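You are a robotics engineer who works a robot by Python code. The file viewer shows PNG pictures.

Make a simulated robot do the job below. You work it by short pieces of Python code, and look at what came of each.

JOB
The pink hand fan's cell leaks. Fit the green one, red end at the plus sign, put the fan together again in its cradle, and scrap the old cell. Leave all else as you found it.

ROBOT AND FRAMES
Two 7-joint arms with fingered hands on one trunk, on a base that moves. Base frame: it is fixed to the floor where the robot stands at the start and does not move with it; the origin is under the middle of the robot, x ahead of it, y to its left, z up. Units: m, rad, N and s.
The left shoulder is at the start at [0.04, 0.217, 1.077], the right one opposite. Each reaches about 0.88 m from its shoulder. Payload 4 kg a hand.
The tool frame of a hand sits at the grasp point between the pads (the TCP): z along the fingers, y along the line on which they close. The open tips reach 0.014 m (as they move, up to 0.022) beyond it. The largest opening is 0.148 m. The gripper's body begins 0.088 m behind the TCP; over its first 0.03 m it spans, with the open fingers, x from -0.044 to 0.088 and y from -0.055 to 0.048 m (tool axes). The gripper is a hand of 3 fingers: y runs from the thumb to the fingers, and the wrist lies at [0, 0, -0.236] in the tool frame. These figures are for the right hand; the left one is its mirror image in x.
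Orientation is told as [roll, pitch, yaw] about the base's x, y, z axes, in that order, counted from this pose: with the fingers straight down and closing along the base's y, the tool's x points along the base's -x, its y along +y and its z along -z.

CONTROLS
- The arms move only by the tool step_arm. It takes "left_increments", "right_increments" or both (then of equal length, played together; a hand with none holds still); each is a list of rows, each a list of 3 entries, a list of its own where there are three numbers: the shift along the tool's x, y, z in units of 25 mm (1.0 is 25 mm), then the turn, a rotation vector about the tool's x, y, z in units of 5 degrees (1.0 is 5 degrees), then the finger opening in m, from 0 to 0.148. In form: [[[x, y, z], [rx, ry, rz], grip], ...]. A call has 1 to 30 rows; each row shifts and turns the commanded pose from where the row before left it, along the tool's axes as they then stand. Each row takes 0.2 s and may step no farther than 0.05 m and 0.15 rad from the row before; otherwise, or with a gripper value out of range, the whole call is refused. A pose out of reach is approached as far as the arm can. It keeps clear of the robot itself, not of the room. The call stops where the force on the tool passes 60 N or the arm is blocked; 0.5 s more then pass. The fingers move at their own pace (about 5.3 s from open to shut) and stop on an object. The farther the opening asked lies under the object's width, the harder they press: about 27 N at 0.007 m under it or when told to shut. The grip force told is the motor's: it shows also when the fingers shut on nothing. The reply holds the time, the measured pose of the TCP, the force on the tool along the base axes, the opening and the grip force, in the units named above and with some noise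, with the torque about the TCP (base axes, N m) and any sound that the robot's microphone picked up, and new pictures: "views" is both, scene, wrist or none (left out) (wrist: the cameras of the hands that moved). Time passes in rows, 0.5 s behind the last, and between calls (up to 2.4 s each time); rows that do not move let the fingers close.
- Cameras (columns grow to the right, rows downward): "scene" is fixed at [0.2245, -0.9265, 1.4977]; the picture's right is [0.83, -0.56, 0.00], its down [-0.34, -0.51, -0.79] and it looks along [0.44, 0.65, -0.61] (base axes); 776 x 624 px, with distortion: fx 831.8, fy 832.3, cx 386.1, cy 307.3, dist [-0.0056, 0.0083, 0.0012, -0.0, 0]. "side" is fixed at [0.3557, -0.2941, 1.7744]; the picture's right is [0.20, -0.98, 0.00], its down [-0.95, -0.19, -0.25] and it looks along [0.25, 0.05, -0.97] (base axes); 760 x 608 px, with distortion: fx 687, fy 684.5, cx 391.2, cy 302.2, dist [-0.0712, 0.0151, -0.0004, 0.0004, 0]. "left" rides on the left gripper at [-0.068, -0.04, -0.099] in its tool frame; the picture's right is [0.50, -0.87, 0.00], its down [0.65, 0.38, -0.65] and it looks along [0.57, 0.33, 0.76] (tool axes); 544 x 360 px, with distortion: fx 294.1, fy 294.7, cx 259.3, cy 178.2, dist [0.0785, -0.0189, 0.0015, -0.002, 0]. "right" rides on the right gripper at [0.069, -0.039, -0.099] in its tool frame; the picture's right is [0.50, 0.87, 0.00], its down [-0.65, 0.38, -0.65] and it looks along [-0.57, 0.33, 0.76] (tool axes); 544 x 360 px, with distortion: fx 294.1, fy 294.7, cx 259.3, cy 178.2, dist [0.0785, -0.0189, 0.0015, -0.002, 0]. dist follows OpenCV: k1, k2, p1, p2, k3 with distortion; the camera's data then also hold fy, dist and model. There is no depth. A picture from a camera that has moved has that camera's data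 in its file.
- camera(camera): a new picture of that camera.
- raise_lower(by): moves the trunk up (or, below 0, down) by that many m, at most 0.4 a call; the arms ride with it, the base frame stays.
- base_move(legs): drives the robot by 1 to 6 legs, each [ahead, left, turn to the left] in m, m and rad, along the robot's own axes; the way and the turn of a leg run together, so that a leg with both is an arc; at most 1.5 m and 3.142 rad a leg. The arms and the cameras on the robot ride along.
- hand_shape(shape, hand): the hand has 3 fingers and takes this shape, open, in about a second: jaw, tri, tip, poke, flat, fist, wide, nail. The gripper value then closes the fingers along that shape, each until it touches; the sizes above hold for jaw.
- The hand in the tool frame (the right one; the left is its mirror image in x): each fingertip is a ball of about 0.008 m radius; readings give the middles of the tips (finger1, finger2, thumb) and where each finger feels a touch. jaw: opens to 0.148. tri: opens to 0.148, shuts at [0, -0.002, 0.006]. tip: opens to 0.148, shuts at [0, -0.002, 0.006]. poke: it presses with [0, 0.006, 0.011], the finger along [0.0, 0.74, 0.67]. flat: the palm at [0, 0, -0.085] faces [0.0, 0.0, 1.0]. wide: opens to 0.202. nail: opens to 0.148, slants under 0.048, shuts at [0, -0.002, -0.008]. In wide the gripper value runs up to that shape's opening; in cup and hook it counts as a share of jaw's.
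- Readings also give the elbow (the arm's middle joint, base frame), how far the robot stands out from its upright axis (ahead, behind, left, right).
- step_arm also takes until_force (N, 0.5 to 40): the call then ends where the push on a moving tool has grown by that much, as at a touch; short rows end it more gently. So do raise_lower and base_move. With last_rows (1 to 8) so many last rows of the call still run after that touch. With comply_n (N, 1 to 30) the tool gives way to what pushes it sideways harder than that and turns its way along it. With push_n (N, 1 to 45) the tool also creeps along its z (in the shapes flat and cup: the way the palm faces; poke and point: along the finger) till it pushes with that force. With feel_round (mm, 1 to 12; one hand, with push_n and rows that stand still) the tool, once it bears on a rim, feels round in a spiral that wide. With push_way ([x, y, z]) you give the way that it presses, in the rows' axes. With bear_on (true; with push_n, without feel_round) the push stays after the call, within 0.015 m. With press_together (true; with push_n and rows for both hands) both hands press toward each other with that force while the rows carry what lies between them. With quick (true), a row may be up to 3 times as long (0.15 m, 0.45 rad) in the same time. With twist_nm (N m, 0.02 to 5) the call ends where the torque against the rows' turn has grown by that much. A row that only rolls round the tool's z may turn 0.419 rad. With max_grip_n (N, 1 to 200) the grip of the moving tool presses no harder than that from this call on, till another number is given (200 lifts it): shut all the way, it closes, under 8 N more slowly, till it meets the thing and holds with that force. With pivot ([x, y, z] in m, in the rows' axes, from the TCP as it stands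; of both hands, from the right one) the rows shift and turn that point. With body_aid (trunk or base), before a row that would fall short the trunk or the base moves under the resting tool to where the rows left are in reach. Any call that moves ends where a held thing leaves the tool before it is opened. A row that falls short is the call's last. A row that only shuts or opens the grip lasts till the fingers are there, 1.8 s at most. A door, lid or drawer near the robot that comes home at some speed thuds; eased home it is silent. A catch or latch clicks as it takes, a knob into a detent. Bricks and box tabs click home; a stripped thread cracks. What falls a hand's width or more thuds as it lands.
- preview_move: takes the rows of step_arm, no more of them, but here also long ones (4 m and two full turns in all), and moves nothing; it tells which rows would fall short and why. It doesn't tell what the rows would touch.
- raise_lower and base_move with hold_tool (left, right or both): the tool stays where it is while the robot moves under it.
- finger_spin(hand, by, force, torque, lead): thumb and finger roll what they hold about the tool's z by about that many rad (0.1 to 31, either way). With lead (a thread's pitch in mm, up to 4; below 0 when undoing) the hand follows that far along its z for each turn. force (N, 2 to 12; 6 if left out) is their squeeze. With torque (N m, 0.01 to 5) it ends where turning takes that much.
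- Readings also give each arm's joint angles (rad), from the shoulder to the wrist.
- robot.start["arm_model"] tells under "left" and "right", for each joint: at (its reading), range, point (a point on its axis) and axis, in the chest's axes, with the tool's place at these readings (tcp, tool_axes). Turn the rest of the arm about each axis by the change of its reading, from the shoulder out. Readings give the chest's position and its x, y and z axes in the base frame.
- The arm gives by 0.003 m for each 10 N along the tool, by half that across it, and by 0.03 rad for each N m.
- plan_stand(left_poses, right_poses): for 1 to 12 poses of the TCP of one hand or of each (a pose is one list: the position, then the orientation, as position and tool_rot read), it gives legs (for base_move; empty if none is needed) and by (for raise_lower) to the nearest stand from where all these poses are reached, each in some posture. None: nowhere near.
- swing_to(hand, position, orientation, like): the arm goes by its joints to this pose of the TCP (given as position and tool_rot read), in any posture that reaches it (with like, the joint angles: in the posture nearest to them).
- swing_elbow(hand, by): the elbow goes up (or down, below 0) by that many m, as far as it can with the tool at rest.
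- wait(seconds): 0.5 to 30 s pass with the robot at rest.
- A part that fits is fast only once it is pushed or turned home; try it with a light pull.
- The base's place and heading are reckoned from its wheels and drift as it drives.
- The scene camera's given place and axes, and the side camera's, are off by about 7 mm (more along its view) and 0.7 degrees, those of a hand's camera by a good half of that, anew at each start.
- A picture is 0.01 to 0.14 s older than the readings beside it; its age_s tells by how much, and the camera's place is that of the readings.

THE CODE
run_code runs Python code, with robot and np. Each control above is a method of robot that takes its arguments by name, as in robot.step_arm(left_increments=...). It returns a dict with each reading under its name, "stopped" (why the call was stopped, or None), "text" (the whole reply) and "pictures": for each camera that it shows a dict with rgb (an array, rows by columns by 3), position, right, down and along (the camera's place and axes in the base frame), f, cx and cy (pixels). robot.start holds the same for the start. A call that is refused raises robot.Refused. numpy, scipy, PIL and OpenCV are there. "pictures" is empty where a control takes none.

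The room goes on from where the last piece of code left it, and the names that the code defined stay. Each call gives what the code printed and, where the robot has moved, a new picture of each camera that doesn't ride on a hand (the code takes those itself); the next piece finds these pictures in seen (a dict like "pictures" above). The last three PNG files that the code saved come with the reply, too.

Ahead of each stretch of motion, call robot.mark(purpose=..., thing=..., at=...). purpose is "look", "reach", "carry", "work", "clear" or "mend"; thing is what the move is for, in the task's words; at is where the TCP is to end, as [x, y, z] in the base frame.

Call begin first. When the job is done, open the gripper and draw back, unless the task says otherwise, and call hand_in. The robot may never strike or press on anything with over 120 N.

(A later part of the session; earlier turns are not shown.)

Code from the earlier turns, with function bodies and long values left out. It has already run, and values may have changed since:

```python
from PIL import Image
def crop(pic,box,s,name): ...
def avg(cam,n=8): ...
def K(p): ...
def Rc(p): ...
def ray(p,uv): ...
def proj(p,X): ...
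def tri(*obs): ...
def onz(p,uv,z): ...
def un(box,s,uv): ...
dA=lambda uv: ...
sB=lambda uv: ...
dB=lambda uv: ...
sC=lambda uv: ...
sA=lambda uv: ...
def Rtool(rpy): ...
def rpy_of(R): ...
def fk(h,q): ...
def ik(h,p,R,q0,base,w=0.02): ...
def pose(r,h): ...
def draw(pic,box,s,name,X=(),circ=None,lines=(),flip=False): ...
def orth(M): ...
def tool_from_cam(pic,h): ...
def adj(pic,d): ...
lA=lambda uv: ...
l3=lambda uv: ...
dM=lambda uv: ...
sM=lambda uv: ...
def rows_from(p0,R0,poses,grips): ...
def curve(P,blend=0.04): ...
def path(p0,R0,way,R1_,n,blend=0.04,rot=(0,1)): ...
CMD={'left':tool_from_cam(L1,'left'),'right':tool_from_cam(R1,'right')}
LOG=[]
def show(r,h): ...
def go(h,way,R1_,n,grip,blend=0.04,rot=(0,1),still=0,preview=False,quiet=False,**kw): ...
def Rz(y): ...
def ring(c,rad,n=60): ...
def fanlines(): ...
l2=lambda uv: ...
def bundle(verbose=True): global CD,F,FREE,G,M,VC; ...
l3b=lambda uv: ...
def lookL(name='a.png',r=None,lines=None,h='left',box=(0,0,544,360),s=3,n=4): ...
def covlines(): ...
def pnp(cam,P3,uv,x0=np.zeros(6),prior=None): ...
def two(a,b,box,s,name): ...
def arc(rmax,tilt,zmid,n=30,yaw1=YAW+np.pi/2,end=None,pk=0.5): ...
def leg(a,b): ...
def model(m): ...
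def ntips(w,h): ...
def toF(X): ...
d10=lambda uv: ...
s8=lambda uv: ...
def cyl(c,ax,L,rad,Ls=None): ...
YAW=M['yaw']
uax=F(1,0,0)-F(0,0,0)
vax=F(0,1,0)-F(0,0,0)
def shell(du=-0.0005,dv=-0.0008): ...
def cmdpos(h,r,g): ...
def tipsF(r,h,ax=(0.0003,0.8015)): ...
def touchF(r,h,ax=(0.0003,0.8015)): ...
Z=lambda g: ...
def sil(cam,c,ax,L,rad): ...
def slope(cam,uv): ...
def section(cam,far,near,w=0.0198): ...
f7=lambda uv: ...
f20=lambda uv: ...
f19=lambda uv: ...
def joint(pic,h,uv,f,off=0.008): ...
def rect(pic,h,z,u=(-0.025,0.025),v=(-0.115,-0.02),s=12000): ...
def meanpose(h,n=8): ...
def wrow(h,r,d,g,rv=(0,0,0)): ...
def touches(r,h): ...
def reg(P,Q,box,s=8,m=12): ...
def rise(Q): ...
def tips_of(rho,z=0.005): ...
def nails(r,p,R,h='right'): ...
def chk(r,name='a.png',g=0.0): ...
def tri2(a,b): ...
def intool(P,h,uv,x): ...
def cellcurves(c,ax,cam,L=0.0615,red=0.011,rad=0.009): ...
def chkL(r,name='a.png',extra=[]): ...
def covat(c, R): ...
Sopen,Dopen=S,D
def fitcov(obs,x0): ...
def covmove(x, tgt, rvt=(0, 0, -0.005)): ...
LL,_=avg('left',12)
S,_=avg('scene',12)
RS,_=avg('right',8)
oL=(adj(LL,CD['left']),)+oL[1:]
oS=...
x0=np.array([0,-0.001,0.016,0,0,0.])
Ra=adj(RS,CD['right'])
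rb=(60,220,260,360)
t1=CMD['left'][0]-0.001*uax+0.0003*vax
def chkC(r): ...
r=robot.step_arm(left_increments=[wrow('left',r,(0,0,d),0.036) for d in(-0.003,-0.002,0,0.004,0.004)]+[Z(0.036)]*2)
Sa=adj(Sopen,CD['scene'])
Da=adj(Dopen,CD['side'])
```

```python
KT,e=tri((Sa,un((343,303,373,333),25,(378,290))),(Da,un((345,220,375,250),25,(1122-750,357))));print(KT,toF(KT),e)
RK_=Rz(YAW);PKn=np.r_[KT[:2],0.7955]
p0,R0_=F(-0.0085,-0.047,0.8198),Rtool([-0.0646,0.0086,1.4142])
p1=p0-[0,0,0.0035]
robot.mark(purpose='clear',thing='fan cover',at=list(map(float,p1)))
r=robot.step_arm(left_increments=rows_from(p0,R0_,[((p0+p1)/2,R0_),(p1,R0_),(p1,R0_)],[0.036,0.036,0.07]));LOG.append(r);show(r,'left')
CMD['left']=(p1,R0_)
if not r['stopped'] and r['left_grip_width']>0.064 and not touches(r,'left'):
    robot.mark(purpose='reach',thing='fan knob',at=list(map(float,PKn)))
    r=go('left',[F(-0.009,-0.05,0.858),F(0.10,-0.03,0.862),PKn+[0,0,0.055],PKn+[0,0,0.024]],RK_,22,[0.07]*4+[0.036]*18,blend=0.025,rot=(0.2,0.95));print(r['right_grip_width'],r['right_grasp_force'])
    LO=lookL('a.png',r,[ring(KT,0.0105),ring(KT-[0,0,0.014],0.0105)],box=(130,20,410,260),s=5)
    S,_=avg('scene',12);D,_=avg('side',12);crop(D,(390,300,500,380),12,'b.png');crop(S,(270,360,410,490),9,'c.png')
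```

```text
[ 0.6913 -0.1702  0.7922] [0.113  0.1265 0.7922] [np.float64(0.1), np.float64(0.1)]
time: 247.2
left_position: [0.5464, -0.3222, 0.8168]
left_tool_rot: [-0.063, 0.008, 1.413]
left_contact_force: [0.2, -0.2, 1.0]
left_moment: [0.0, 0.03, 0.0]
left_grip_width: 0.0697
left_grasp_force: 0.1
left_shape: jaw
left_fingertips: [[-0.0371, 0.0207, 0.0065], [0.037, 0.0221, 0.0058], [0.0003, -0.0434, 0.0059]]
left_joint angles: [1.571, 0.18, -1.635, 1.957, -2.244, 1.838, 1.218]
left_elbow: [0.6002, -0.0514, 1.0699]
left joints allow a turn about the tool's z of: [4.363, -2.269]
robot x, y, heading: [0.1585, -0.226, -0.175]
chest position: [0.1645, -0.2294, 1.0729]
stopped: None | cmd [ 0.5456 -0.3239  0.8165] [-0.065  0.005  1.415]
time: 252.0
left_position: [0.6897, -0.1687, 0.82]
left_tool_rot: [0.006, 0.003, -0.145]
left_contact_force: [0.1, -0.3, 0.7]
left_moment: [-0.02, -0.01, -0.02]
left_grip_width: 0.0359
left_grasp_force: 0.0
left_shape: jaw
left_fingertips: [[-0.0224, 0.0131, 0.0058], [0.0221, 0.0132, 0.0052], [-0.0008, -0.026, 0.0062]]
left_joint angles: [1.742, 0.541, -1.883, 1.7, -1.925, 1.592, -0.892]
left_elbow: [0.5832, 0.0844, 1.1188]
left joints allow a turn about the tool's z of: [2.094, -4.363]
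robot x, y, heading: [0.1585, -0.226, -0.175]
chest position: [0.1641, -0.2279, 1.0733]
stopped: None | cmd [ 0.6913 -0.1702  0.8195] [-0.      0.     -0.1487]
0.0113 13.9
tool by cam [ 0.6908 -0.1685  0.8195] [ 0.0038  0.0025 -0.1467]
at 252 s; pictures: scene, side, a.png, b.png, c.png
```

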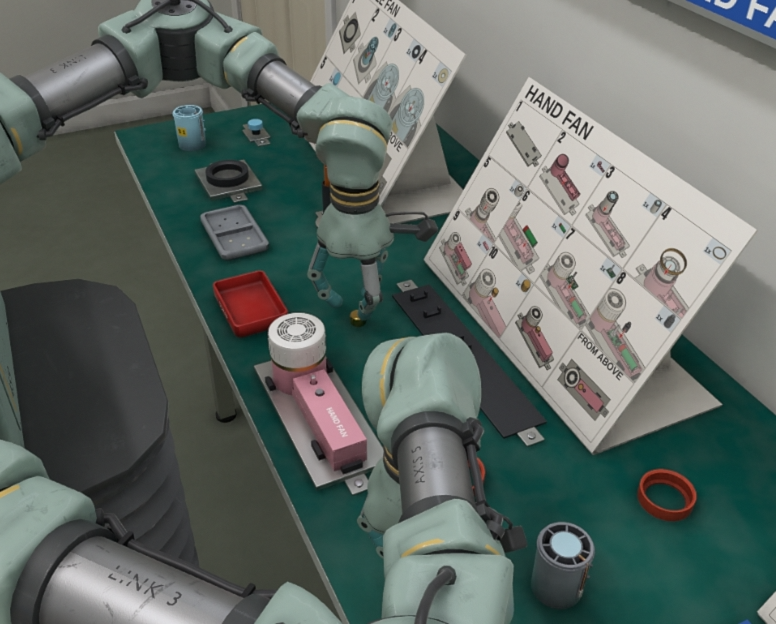

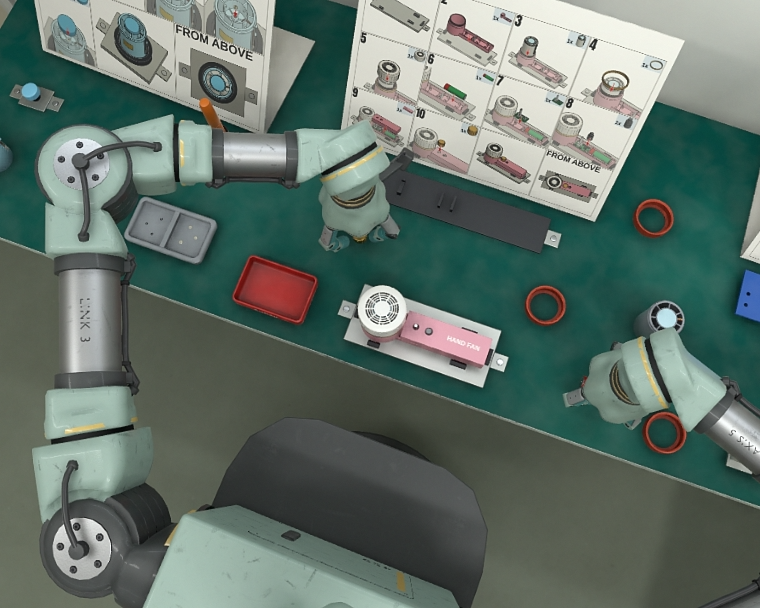

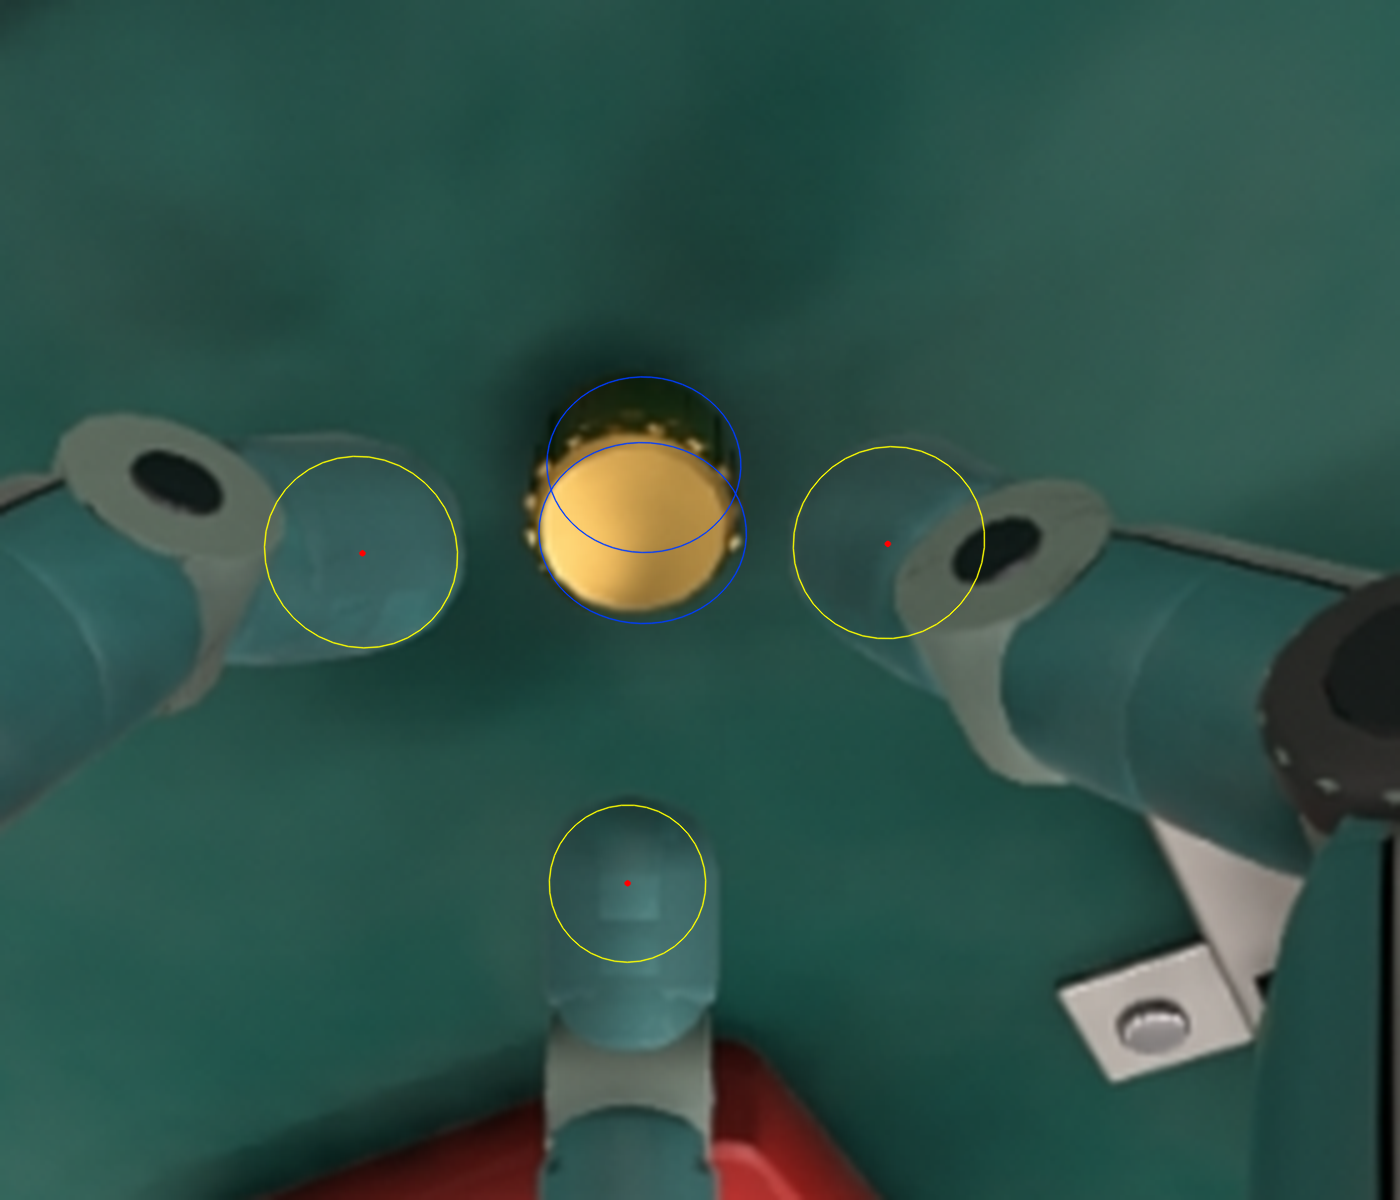

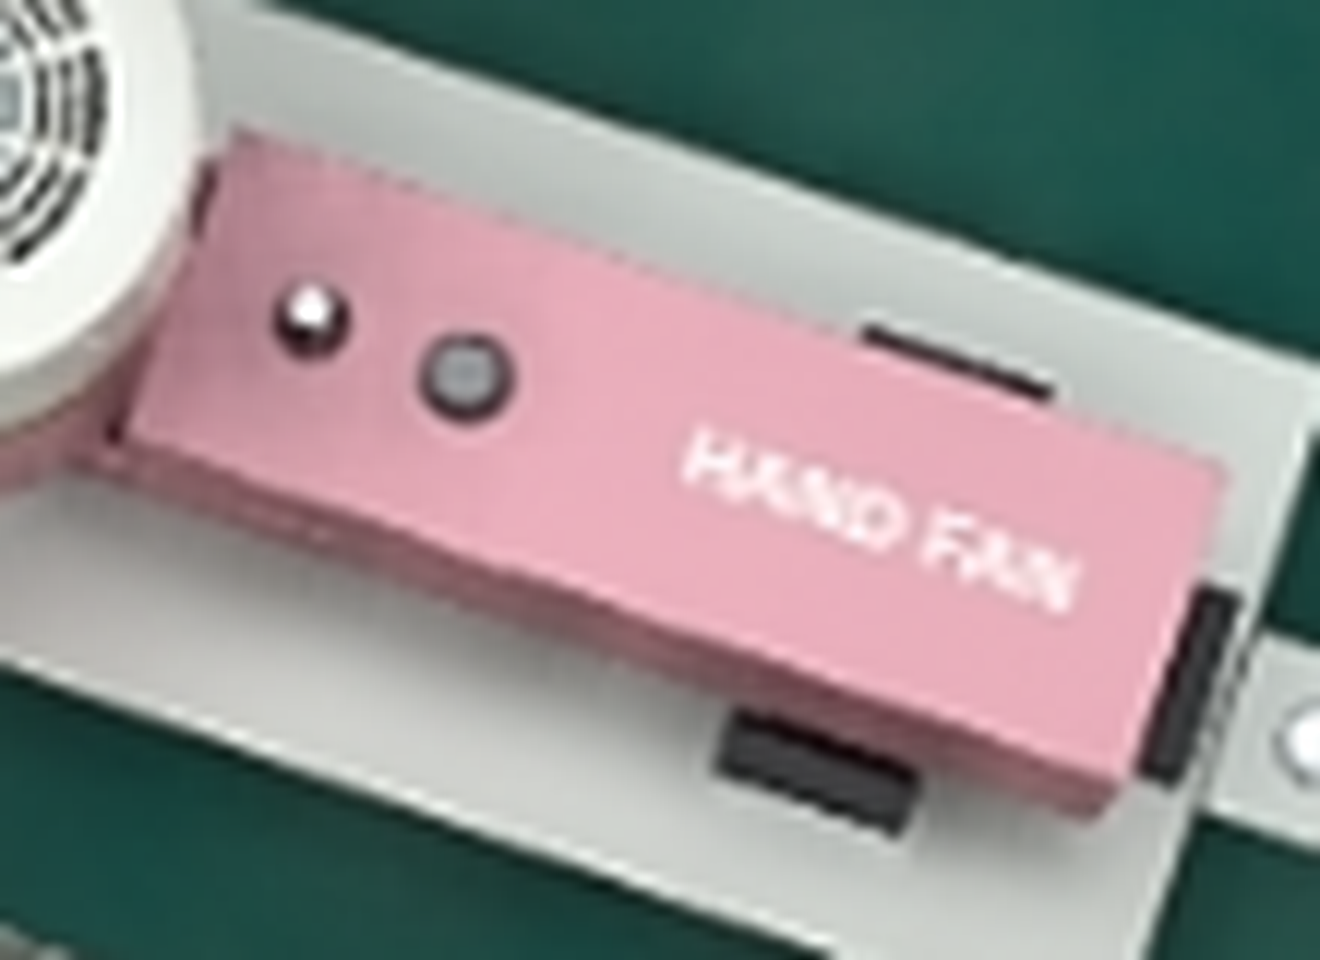

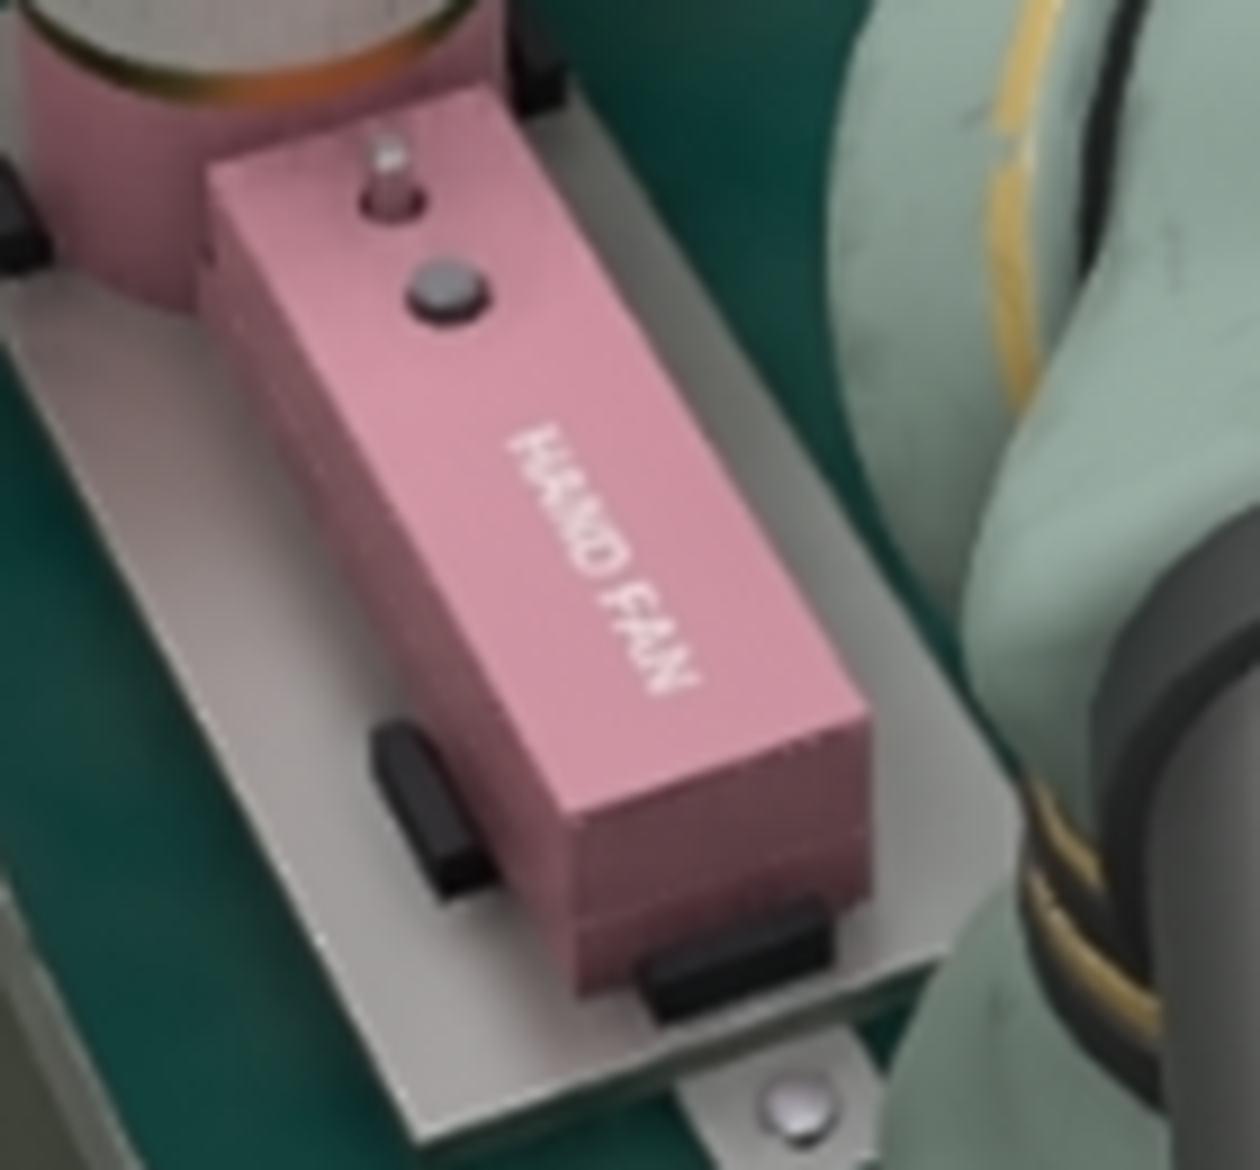

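```python
print(KT, CD.keys())
L=lookL('a.png',r,lines=[ring(KT,0.0105),ring(KT-[0,0,0.0135],0.0105)],s=2.5)
S,_=avg('scene',4);D,_=avg('side',4)
crop(S,(0,0,776,624),1.5,'b.png');crop(D,(0,0,760,608),1.5,'c.png')
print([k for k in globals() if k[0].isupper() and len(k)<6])
```

```text
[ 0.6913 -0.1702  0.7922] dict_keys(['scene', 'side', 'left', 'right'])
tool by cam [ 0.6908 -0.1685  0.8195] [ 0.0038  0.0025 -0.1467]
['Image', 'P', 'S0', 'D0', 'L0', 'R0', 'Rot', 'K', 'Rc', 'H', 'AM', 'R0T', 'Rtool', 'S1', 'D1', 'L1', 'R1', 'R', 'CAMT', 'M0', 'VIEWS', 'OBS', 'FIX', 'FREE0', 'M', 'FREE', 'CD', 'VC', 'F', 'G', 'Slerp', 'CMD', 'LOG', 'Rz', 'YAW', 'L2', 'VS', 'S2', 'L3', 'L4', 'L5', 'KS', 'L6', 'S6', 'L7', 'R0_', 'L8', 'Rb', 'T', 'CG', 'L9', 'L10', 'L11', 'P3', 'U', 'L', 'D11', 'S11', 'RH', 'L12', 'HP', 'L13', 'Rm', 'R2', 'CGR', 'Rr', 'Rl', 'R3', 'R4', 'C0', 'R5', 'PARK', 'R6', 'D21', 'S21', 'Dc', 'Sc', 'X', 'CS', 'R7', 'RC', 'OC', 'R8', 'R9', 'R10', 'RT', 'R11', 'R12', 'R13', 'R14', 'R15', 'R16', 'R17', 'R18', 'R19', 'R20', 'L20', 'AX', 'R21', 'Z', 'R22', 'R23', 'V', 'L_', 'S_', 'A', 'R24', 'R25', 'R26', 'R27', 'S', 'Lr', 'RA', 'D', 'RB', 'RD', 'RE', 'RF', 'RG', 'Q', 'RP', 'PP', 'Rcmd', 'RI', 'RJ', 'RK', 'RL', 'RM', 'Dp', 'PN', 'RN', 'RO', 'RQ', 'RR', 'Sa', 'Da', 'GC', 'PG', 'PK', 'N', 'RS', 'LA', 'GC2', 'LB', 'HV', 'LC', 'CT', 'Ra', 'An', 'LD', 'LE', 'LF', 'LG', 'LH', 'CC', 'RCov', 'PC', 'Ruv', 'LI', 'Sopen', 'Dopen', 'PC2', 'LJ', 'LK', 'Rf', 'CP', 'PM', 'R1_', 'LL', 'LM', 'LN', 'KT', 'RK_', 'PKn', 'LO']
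at 252 s; pictures: a.png, b.png, c.png
```

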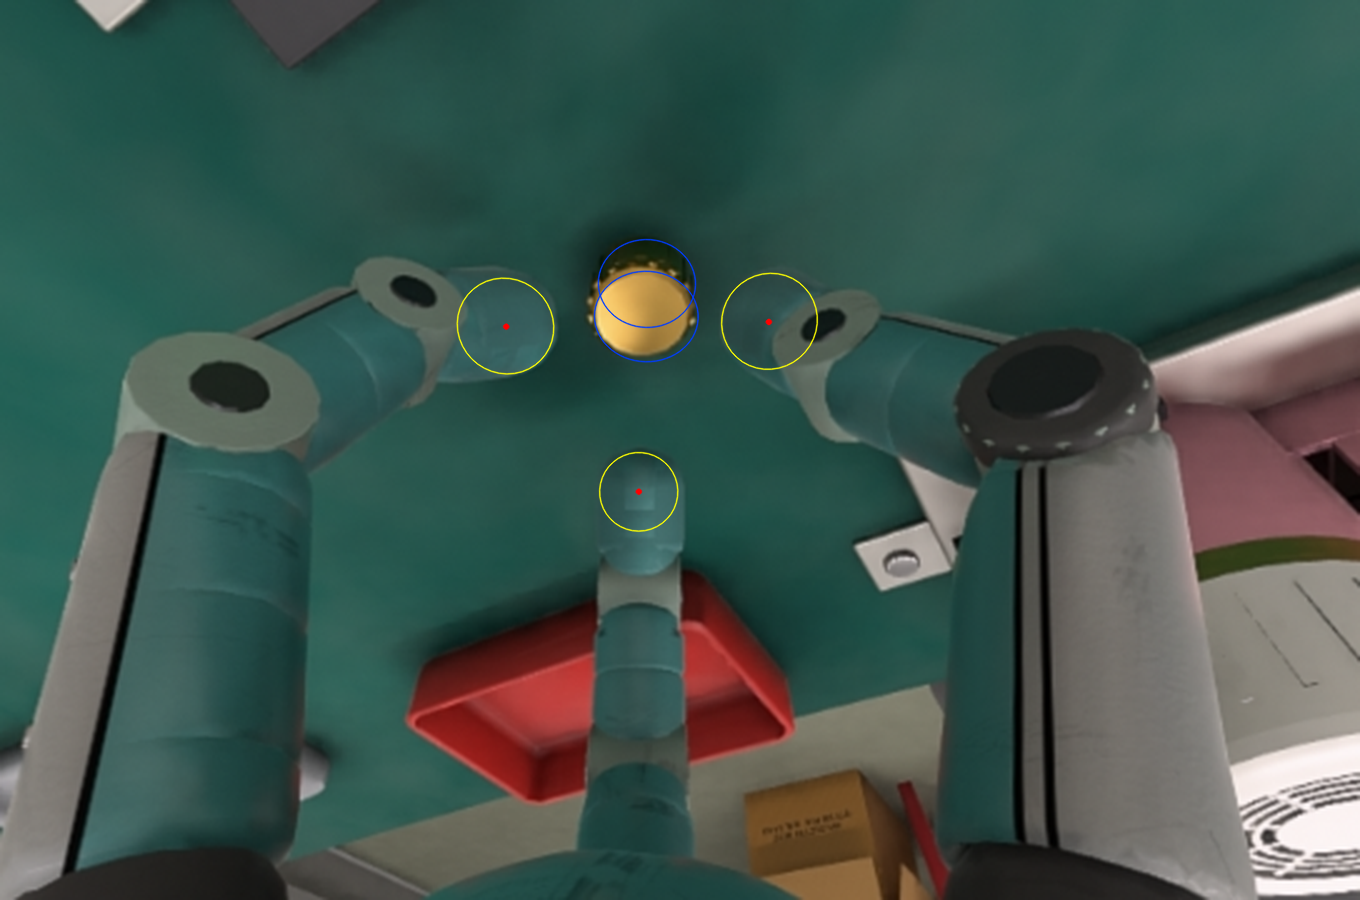

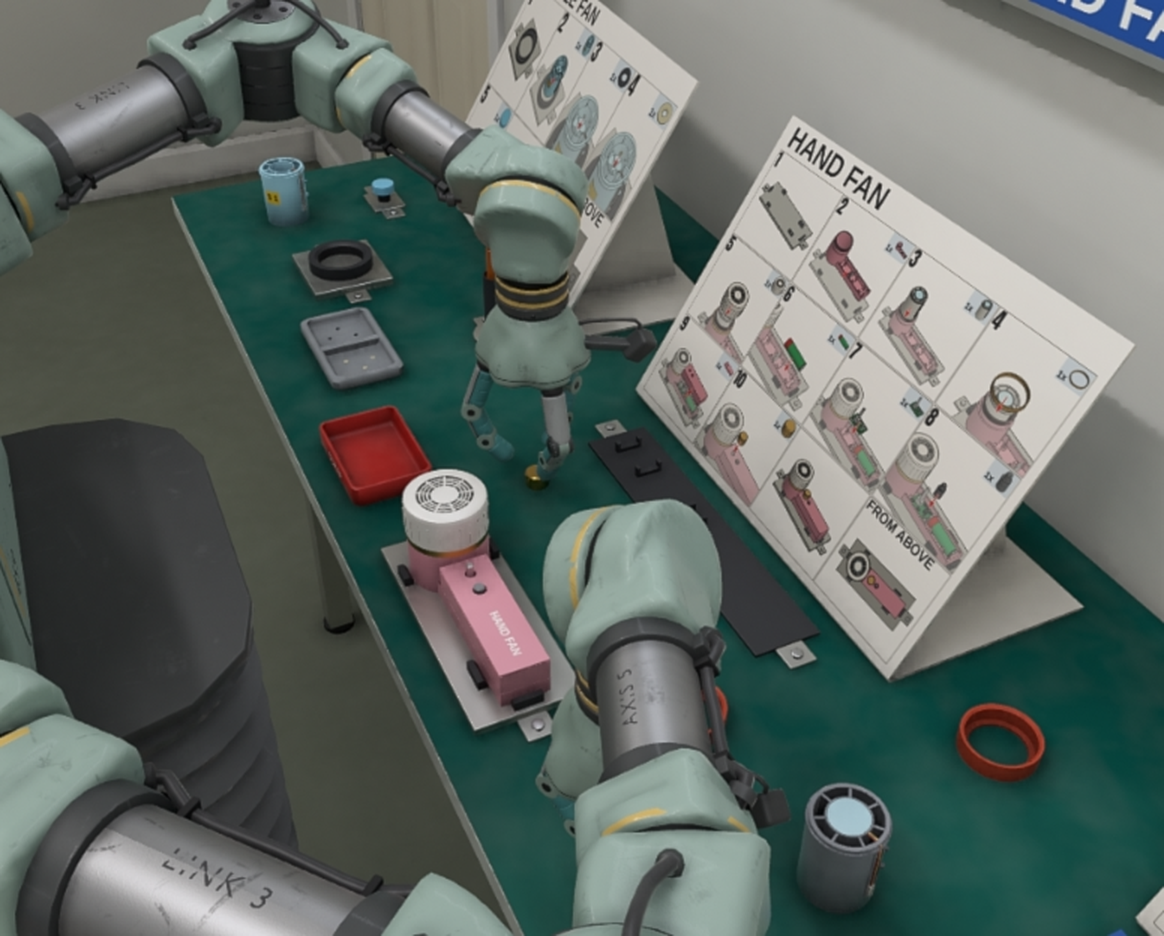

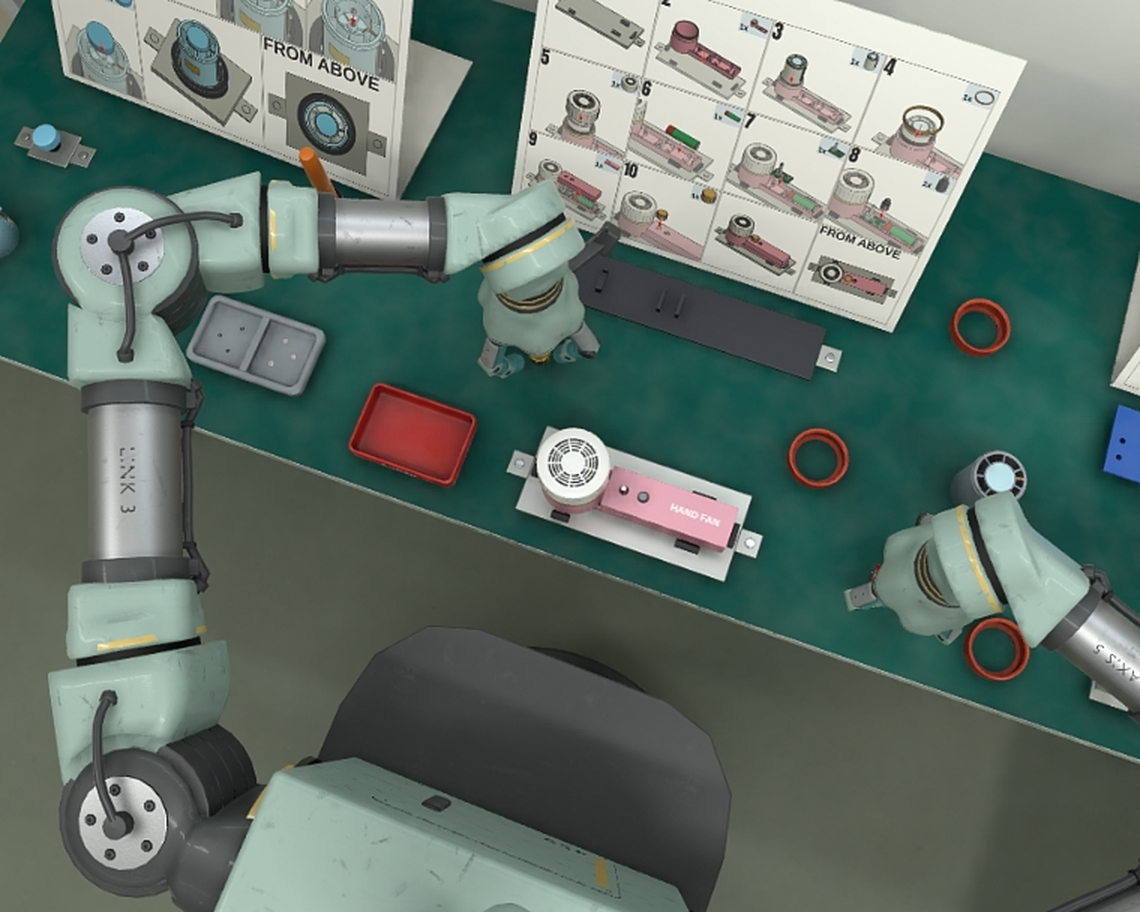

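```python
print(PKn)
for i,q in enumerate(LOG[:16]):
    h=[l for l in q['text'].split('\n') if l.startswith('heard')]
    print(i,q['time'],np.round(toF(np.array(q['left_position'])),4),q['left_tool_rot'],q['left_grip_width'],q['left_grasp_force'],q['left_contact_force'],q['stopped'],h, touches(q,'left'))
```

```text
[ 0.6913 -0.1702  0.7955]
0 7.4 [-0.0011 -0.      0.8938] [0.003, 0.001, -0.149] 0.0319 0.0 [-0.7, 0.0, -1.0] None [] None
1 9.9 [ 0.0007 -0.0005  0.8429] [-0.003, -0.002, -0.149] 0.0319 0.0 [1.4, -0.9, -0.7] None [] None
2 10.8 [-0.0012 -0.002   0.8381] [-0.003, -0.002, -0.149] 0.0321 0.1 [0.6, 0.1, 2.5] None [] [None, None, [0.0004, -0.0233, 0.013]]
3 12.4 [-0.0011 -0.0045  0.8399] [-0.015, -0.005, -0.151] 0.02 19.8 [-1.8, -6.3, 5.0] None [] [[-0.0104, 0.0062, 0.0051], [0.0095, 0.005, 0.0048], [-0.0016, -0.0178, 0.014]]
4 13.9 [-0.0002 -0.0004  0.8478] [-0.003, 0.0, -0.147] 0.0198 20.1 [-0.7, -0.1, -0.1] None ['heard: pop'] [[-0.0101, 0.0078, 0.0052], [0.0092, 0.0061, 0.0054], [-0.0013, -0.0082, 0.0044]]
5 17.3 [0.1136 0.1228 0.811 ] [-0.003, -0.002, -0.147] 0.0192 19.8 [0.1, -0.1, -0.6] None [] [[-0.0098, 0.0092, 0.0048], [0.0076, 0.0078, 0.0046], [-0.0007, -0.0062, 0.0041]]
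6 20.0 [0.1137 0.1233 0.7948] [-0.001, -0.002, -0.147] 0.0192 19.6 [0.1, 1.0, 0.4] stopped in row 10 (left hand): the force on the tool changed by as much as was asked; the commanded pose now lies on the row's line, as far along as the tool got [] [[-0.0095, 0.0096, 0.005], [0.0092, 0.0088, 0.0051], [-0.0009, -0.0061, 0.0041]]
7 28.9 [-0.0087 -0.0471  0.8173] [0.003, -0.002, 1.424] 0.0872 0.1 [-0.4, -0.7, -0.1] None [] None
8 30.5 [-0.009  -0.047   0.8172] [0.003, -0.002, 1.423] 0.0479 16.8 [-1.3, 0.4, -0.6] None [] [[-0.0161, 0.0103, 0.0035], [0.015, 0.0093, 0.0031], [0.0007, -0.0302, 0.0042]]
9 31.9 [-0.0101 -0.0477  0.8225] [0.003, 0.001, 1.425] 0.0478 14.0 [-1.3, 0.2, -1.9] None [] [[-0.018, 0.0098, 0.0033], [0.0172, 0.0086, 0.0039], [-0.0002, -0.0313, 0.0058]]
10 60.3 [0.0026 0.0438 0.8787] [-0.012, 0.674, 1.42] 0.0001 22.5 [3.6, 3.3, 16.3] None ['heard: pop'] None
11 69.0 [0.0029 0.0445 0.8792] [-0.013, 0.676, 1.419] 0.0001 22.1 [3.2, 0.5, 15.4] None [] None
12 70.8 [0.0033 0.0446 0.8796] [-0.013, 0.676, 1.419] 0.0001 21.8 [-0.6, 1.1, 1.7] stopped in row 7 (right hand): the force on the tool changed by as much as was asked; the commanded pose now lies on the row's line, as far along as the tool got [] None
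13 72.2 [0.0032 0.0447 0.8796] [-0.013, 0.676, 1.419] 0.0001 22.0 [0.2, 0.1, 1.9] None [] None
14 85.6 [0.0043 0.0432 0.878 ] [-0.024, 0.682, 1.411] 0.0001 22.0 [0.5, -2.0, 12.8] None [] [None, None, [0.0005, -0.0013, 0.0074]]
15 86.8 [0.0034 0.0433 0.8781] [-0.022, 0.682, 1.411] 0.0023 19.6 [0.7, -3.4, 11.3] None [] None
at 252 s; pictures: none, as the robot has not moved
```

```python
PKn=np.array([0.6918,-0.1700,0.7958])
robot.mark(purpose='reach',thing='knob',at=[float(x) for x in PKn])
r=go('left',[PKn],None,4,[0.033,0.031,0.031,0.031,0.031,0.012,0.012,0.012],still=4,max_grip_n=18)
L=lookL('a.png',r,lines=[ring(KT,0.0105),ring(KT-[0,0,0.0135],0.0105)],box=(140,60,400,260),s=5)
```

```text
time: 254.6
left_position: [0.6913, -0.1691, 0.7969]
left_tool_rot: [0.006, 0.003, -0.143]
left_contact_force: [-0.1, -0.1, -0.1]
left_mean force: [-0.08, 0.01, 0.13]
left_moment: [-0.02, 0.02, -0.03]
left_grip_width: 0.0175
left_grasp_force: 13.0
left_shape: jaw
left_fingertips: [[-0.013, 0.0081, 0.0055], [0.0151, 0.0083, 0.0047], [0.0006, -0.0141, 0.0053]]
left_touch: [[-0.009, 0.005, 0.0042], [0.01, 0.0064, 0.0064], [0.0009, -0.0091, 0.0053]]
left_joint angles: [1.698, 0.536, -1.894, 1.691, -1.951, 1.557, -0.873]
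left_elbow: [0.5884, 0.0818, 1.1029]
left joints allow a turn about the tool's z of: [2.094, -4.363]
robot x, y, heading: [0.1585, -0.226, -0.175]
chest position: [0.1641, -0.2279, 1.0733]
stopped: None | cmd [ 0.6918 -0.17    0.7958] [-0.      0.     -0.1487]
tool by cam [ 0.6914 -0.1703  0.7971] [ 0.0059  0.0031 -0.1454]
at 255 s; pictures: scene, side, a.png
```

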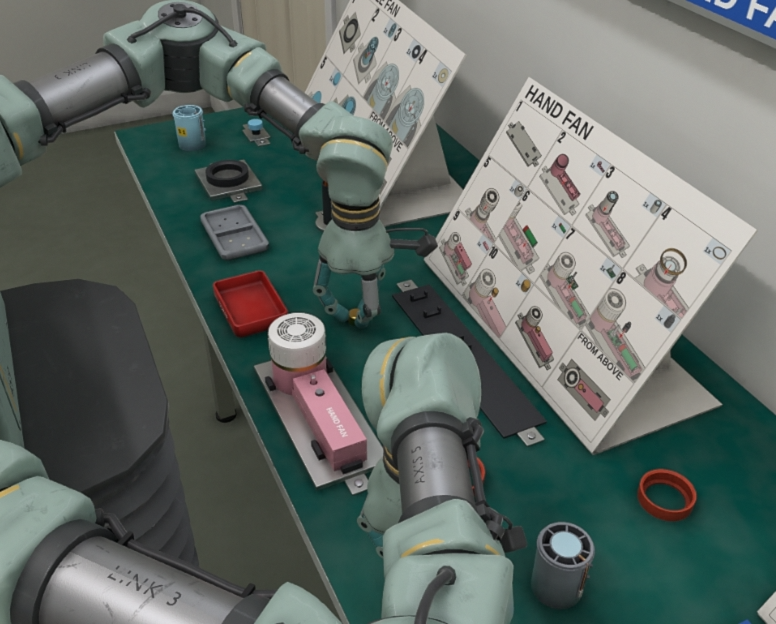

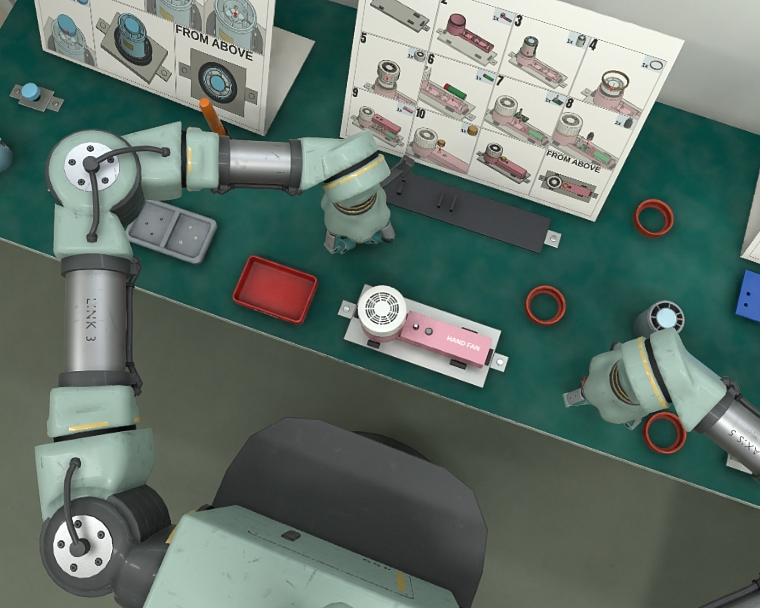

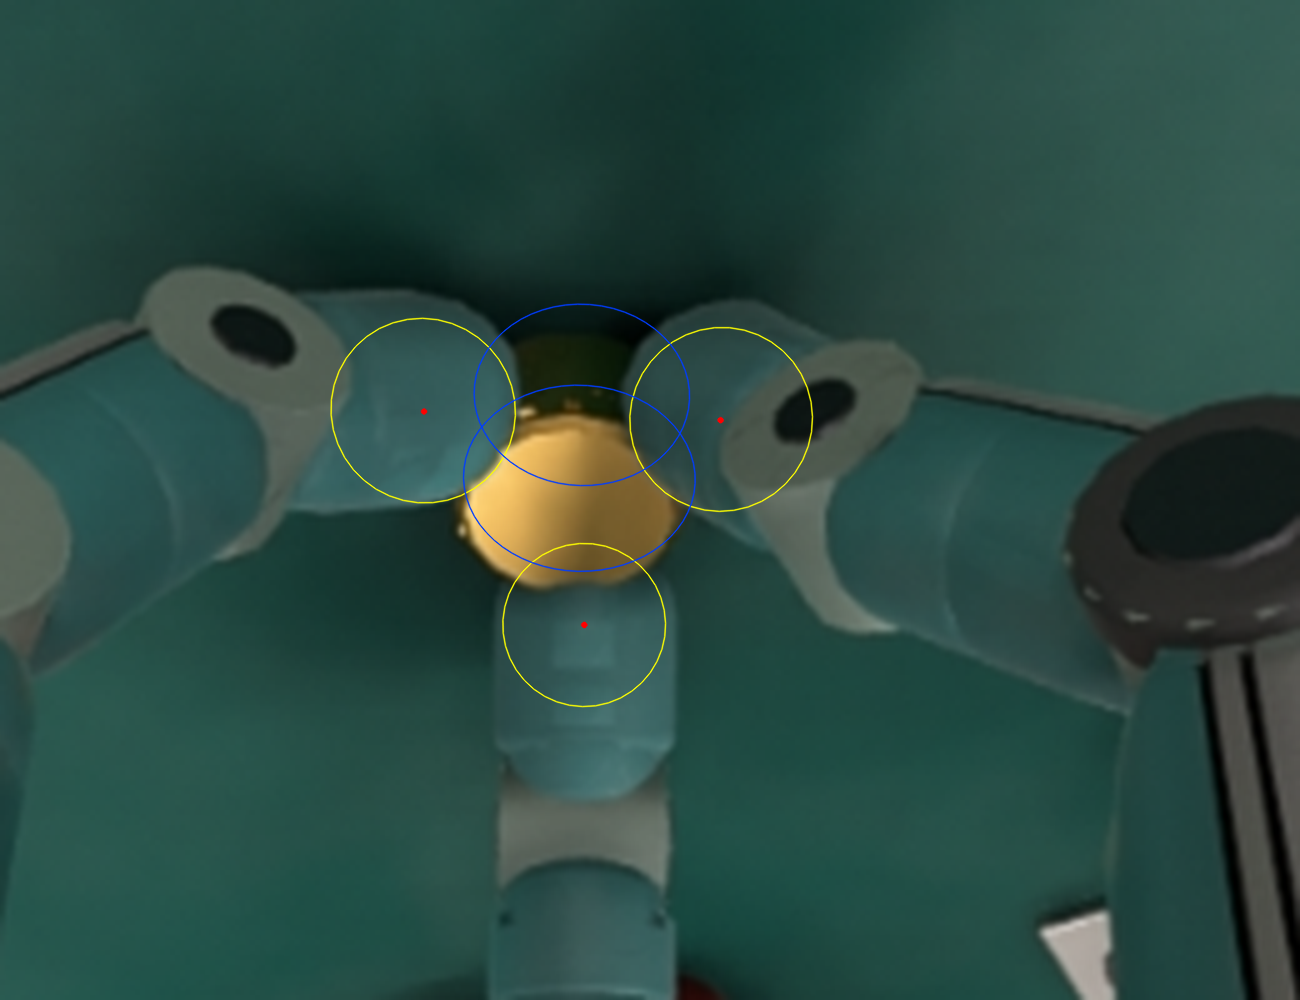

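```python
qs=[robot.camera(camera='left') for i in range(10)]
print(qs[-1]['text'])
for k in ('left_position','left_fingertips','left_grip_width','left_grasp_force','left_contact_force'):
    try: print(k,np.mean([q[k] for q in qs],0))
    except Exception as e: print(k,'n/a')
print(np.mean([touches(q,'left') for q in qs],0))
for i in (3,4,5,6): print(LOG[i]['left_fingertips'])
ims=[]
for nm in ('L4','L5','L6','L7','L8','L'):
    p=globals()[nm]; print(nm,tool_from_cam(p,'left')[0])
    ims.append(np.array(Image.fromarray(p['rgb']).crop((190,100,320,220)).resize((520,480),Image.LANCZOS)))
Image.fromarray(np.vstack([np.hstack(ims[:3]),np.hstack(ims[3:])])).save('a.png')
```

```text
taken
left_position n/a
left_fingertips n/a
left_grip_width n/a
left_grasp_force n/a
left_contact_force n/a
Traceback (most recent call last):
  File "code123", line 6, in <module>
    print(np.mean([touches(q,'left') for q in qs],0))
          ~~~~~~~^^^^^^^^^^^^^^^^^^^^^^^^^^^^^^^^^^^
TypeError: unsupported operand type(s) for +: 'NoneType' and 'NoneType'
at 255 s; pictures: none, as the robot has not moved
```

```python
for i in (3,4,5,6): print(LOG[i]['left_fingertips'])
ims=[]
for nm in ('L4','L5','L6','L7','L8','L'):
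    p=globals()[nm]; print(nm,tool_from_cam(p,'left')[0])
    ims.append(np.array(Image.fromarray(p['rgb']).crop((190,100,320,220)).resize((520,480),Image.LANCZOS)))
Image.fromarray(np.vstack([np.hstack(ims[:3]),np.hstack(ims[3:])])).save('a.png')
```

```text
[[-0.015, 0.0067, 0.0047], [0.0144, 0.0065, 0.0032], [-0.0005, -0.0165, 0.005]]
[[-0.0162, 0.0086, 0.0044], [0.0135, 0.0072, 0.0039], [0.0, -0.0124, 0.0036]]
[[-0.0154, 0.0108, 0.0044], [0.013, 0.009, 0.0047], [0.0002, -0.0125, 0.0033]]
[[-0.0143, 0.0108, 0.0056], [0.013, 0.01, 0.0049], [0.0002, -0.0125, 0.0033]]
L4 [ 0.5597 -0.2824  0.839 ]
L5 [ 0.5593 -0.2787  0.8472]
L6 [ 0.6898 -0.1729  0.8102]
L7 [ 0.6905 -0.1739  0.7933]
L8 [ 0.689  -0.1599  0.9195]
L [ 0.6914 -0.1703  0.7971]
at 255 s; pictures: a.png
```

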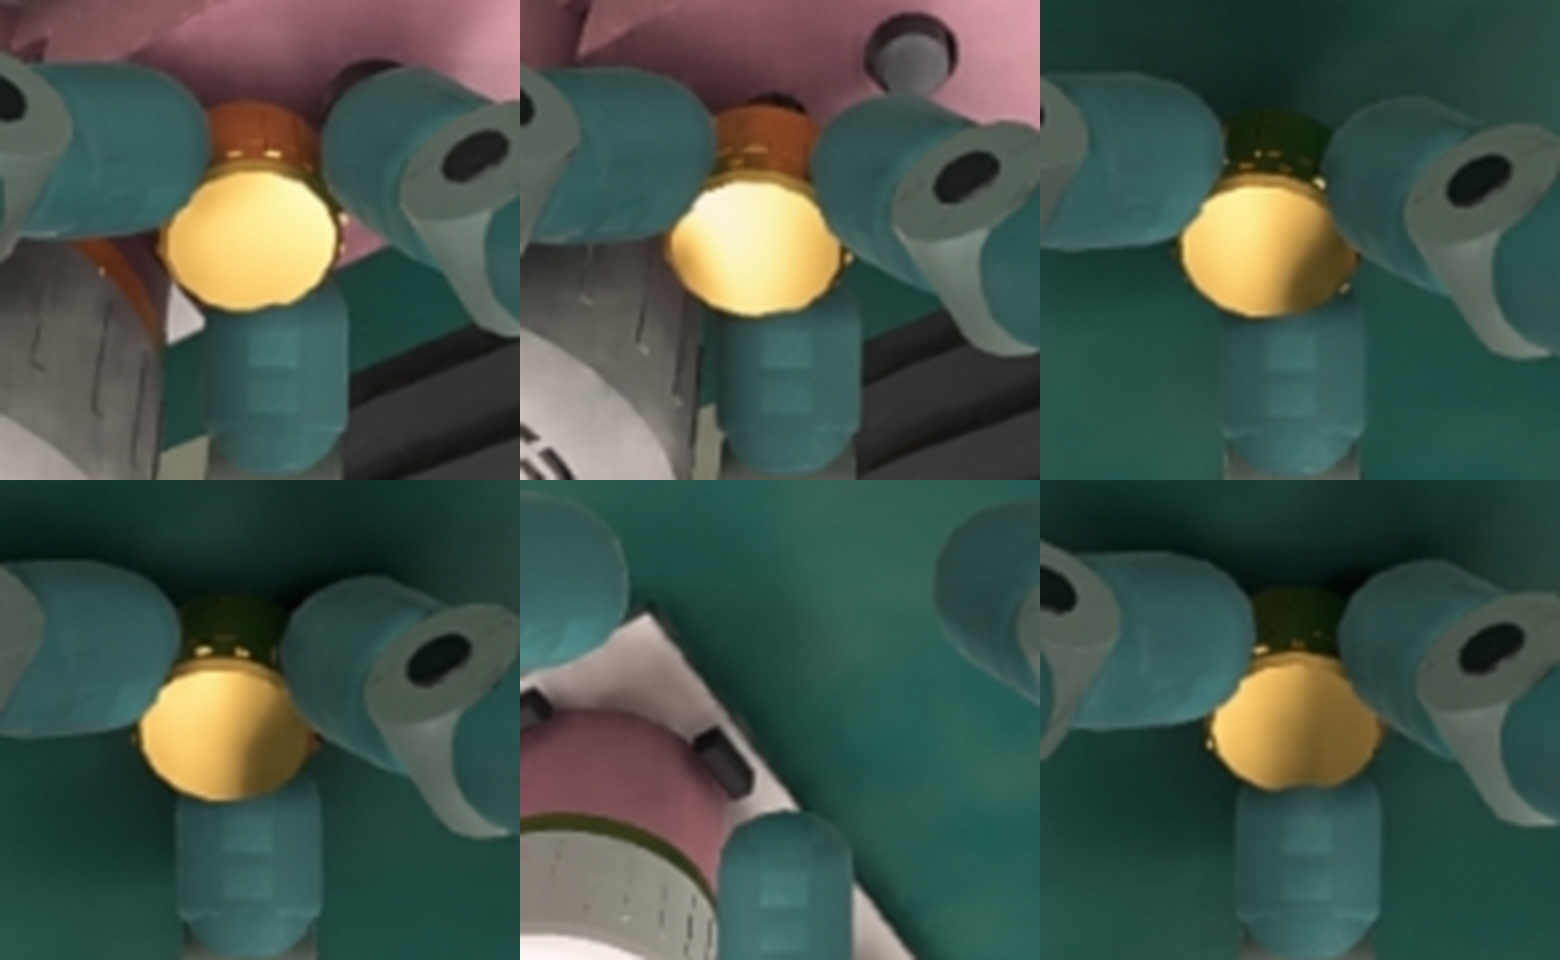

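```python
SH=F(0.0004,-0.0007,0.8294)
robot.mark(purpose='carry',thing='knob',at=[float(SH[0]),float(SH[1]),0.8395])
La=L
r=go('left',[PKn+[0,0,0.008]],None,2,0.012)
Lb,_=avg('left',4)
two(La,Lb,(190,100,320,220),5,'a.png')
```

```text
time: 255.7
left_position: [0.6919, -0.1697, 0.8048]
left_tool_rot: [0.006, 0.001, -0.143]
left_contact_force: [-0.6, 0.6, 0.4]
left_moment: [0.0, -0.02, -0.01]
left_grip_width: 0.0175
left_grasp_force: 12.6
left_shape: jaw
left_fingertips: [[-0.013, 0.0081, 0.0055], [0.0151, 0.0083, 0.0047], [0.0006, -0.0141, 0.0053]]
left_touch: [[-0.0094, 0.0045, 0.0049], [0.01, 0.0059, 0.0061], [-0.0006, -0.0093, 0.0054]]
left_joint angles: [1.714, 0.538, -1.89, 1.695, -1.943, 1.567, -0.88]
left_elbow: [0.5862, 0.0807, 1.1095]
left joints allow a turn about the tool's z of: [2.094, -4.363]
robot x, y, heading: [0.1585, -0.226, -0.175]
chest position: [0.1641, -0.2279, 1.0733]
stopped: None | cmd [ 0.6918 -0.17    0.8038] [-0.      0.     -0.1487]
at 256 s; pictures: scene, side, a.png
```

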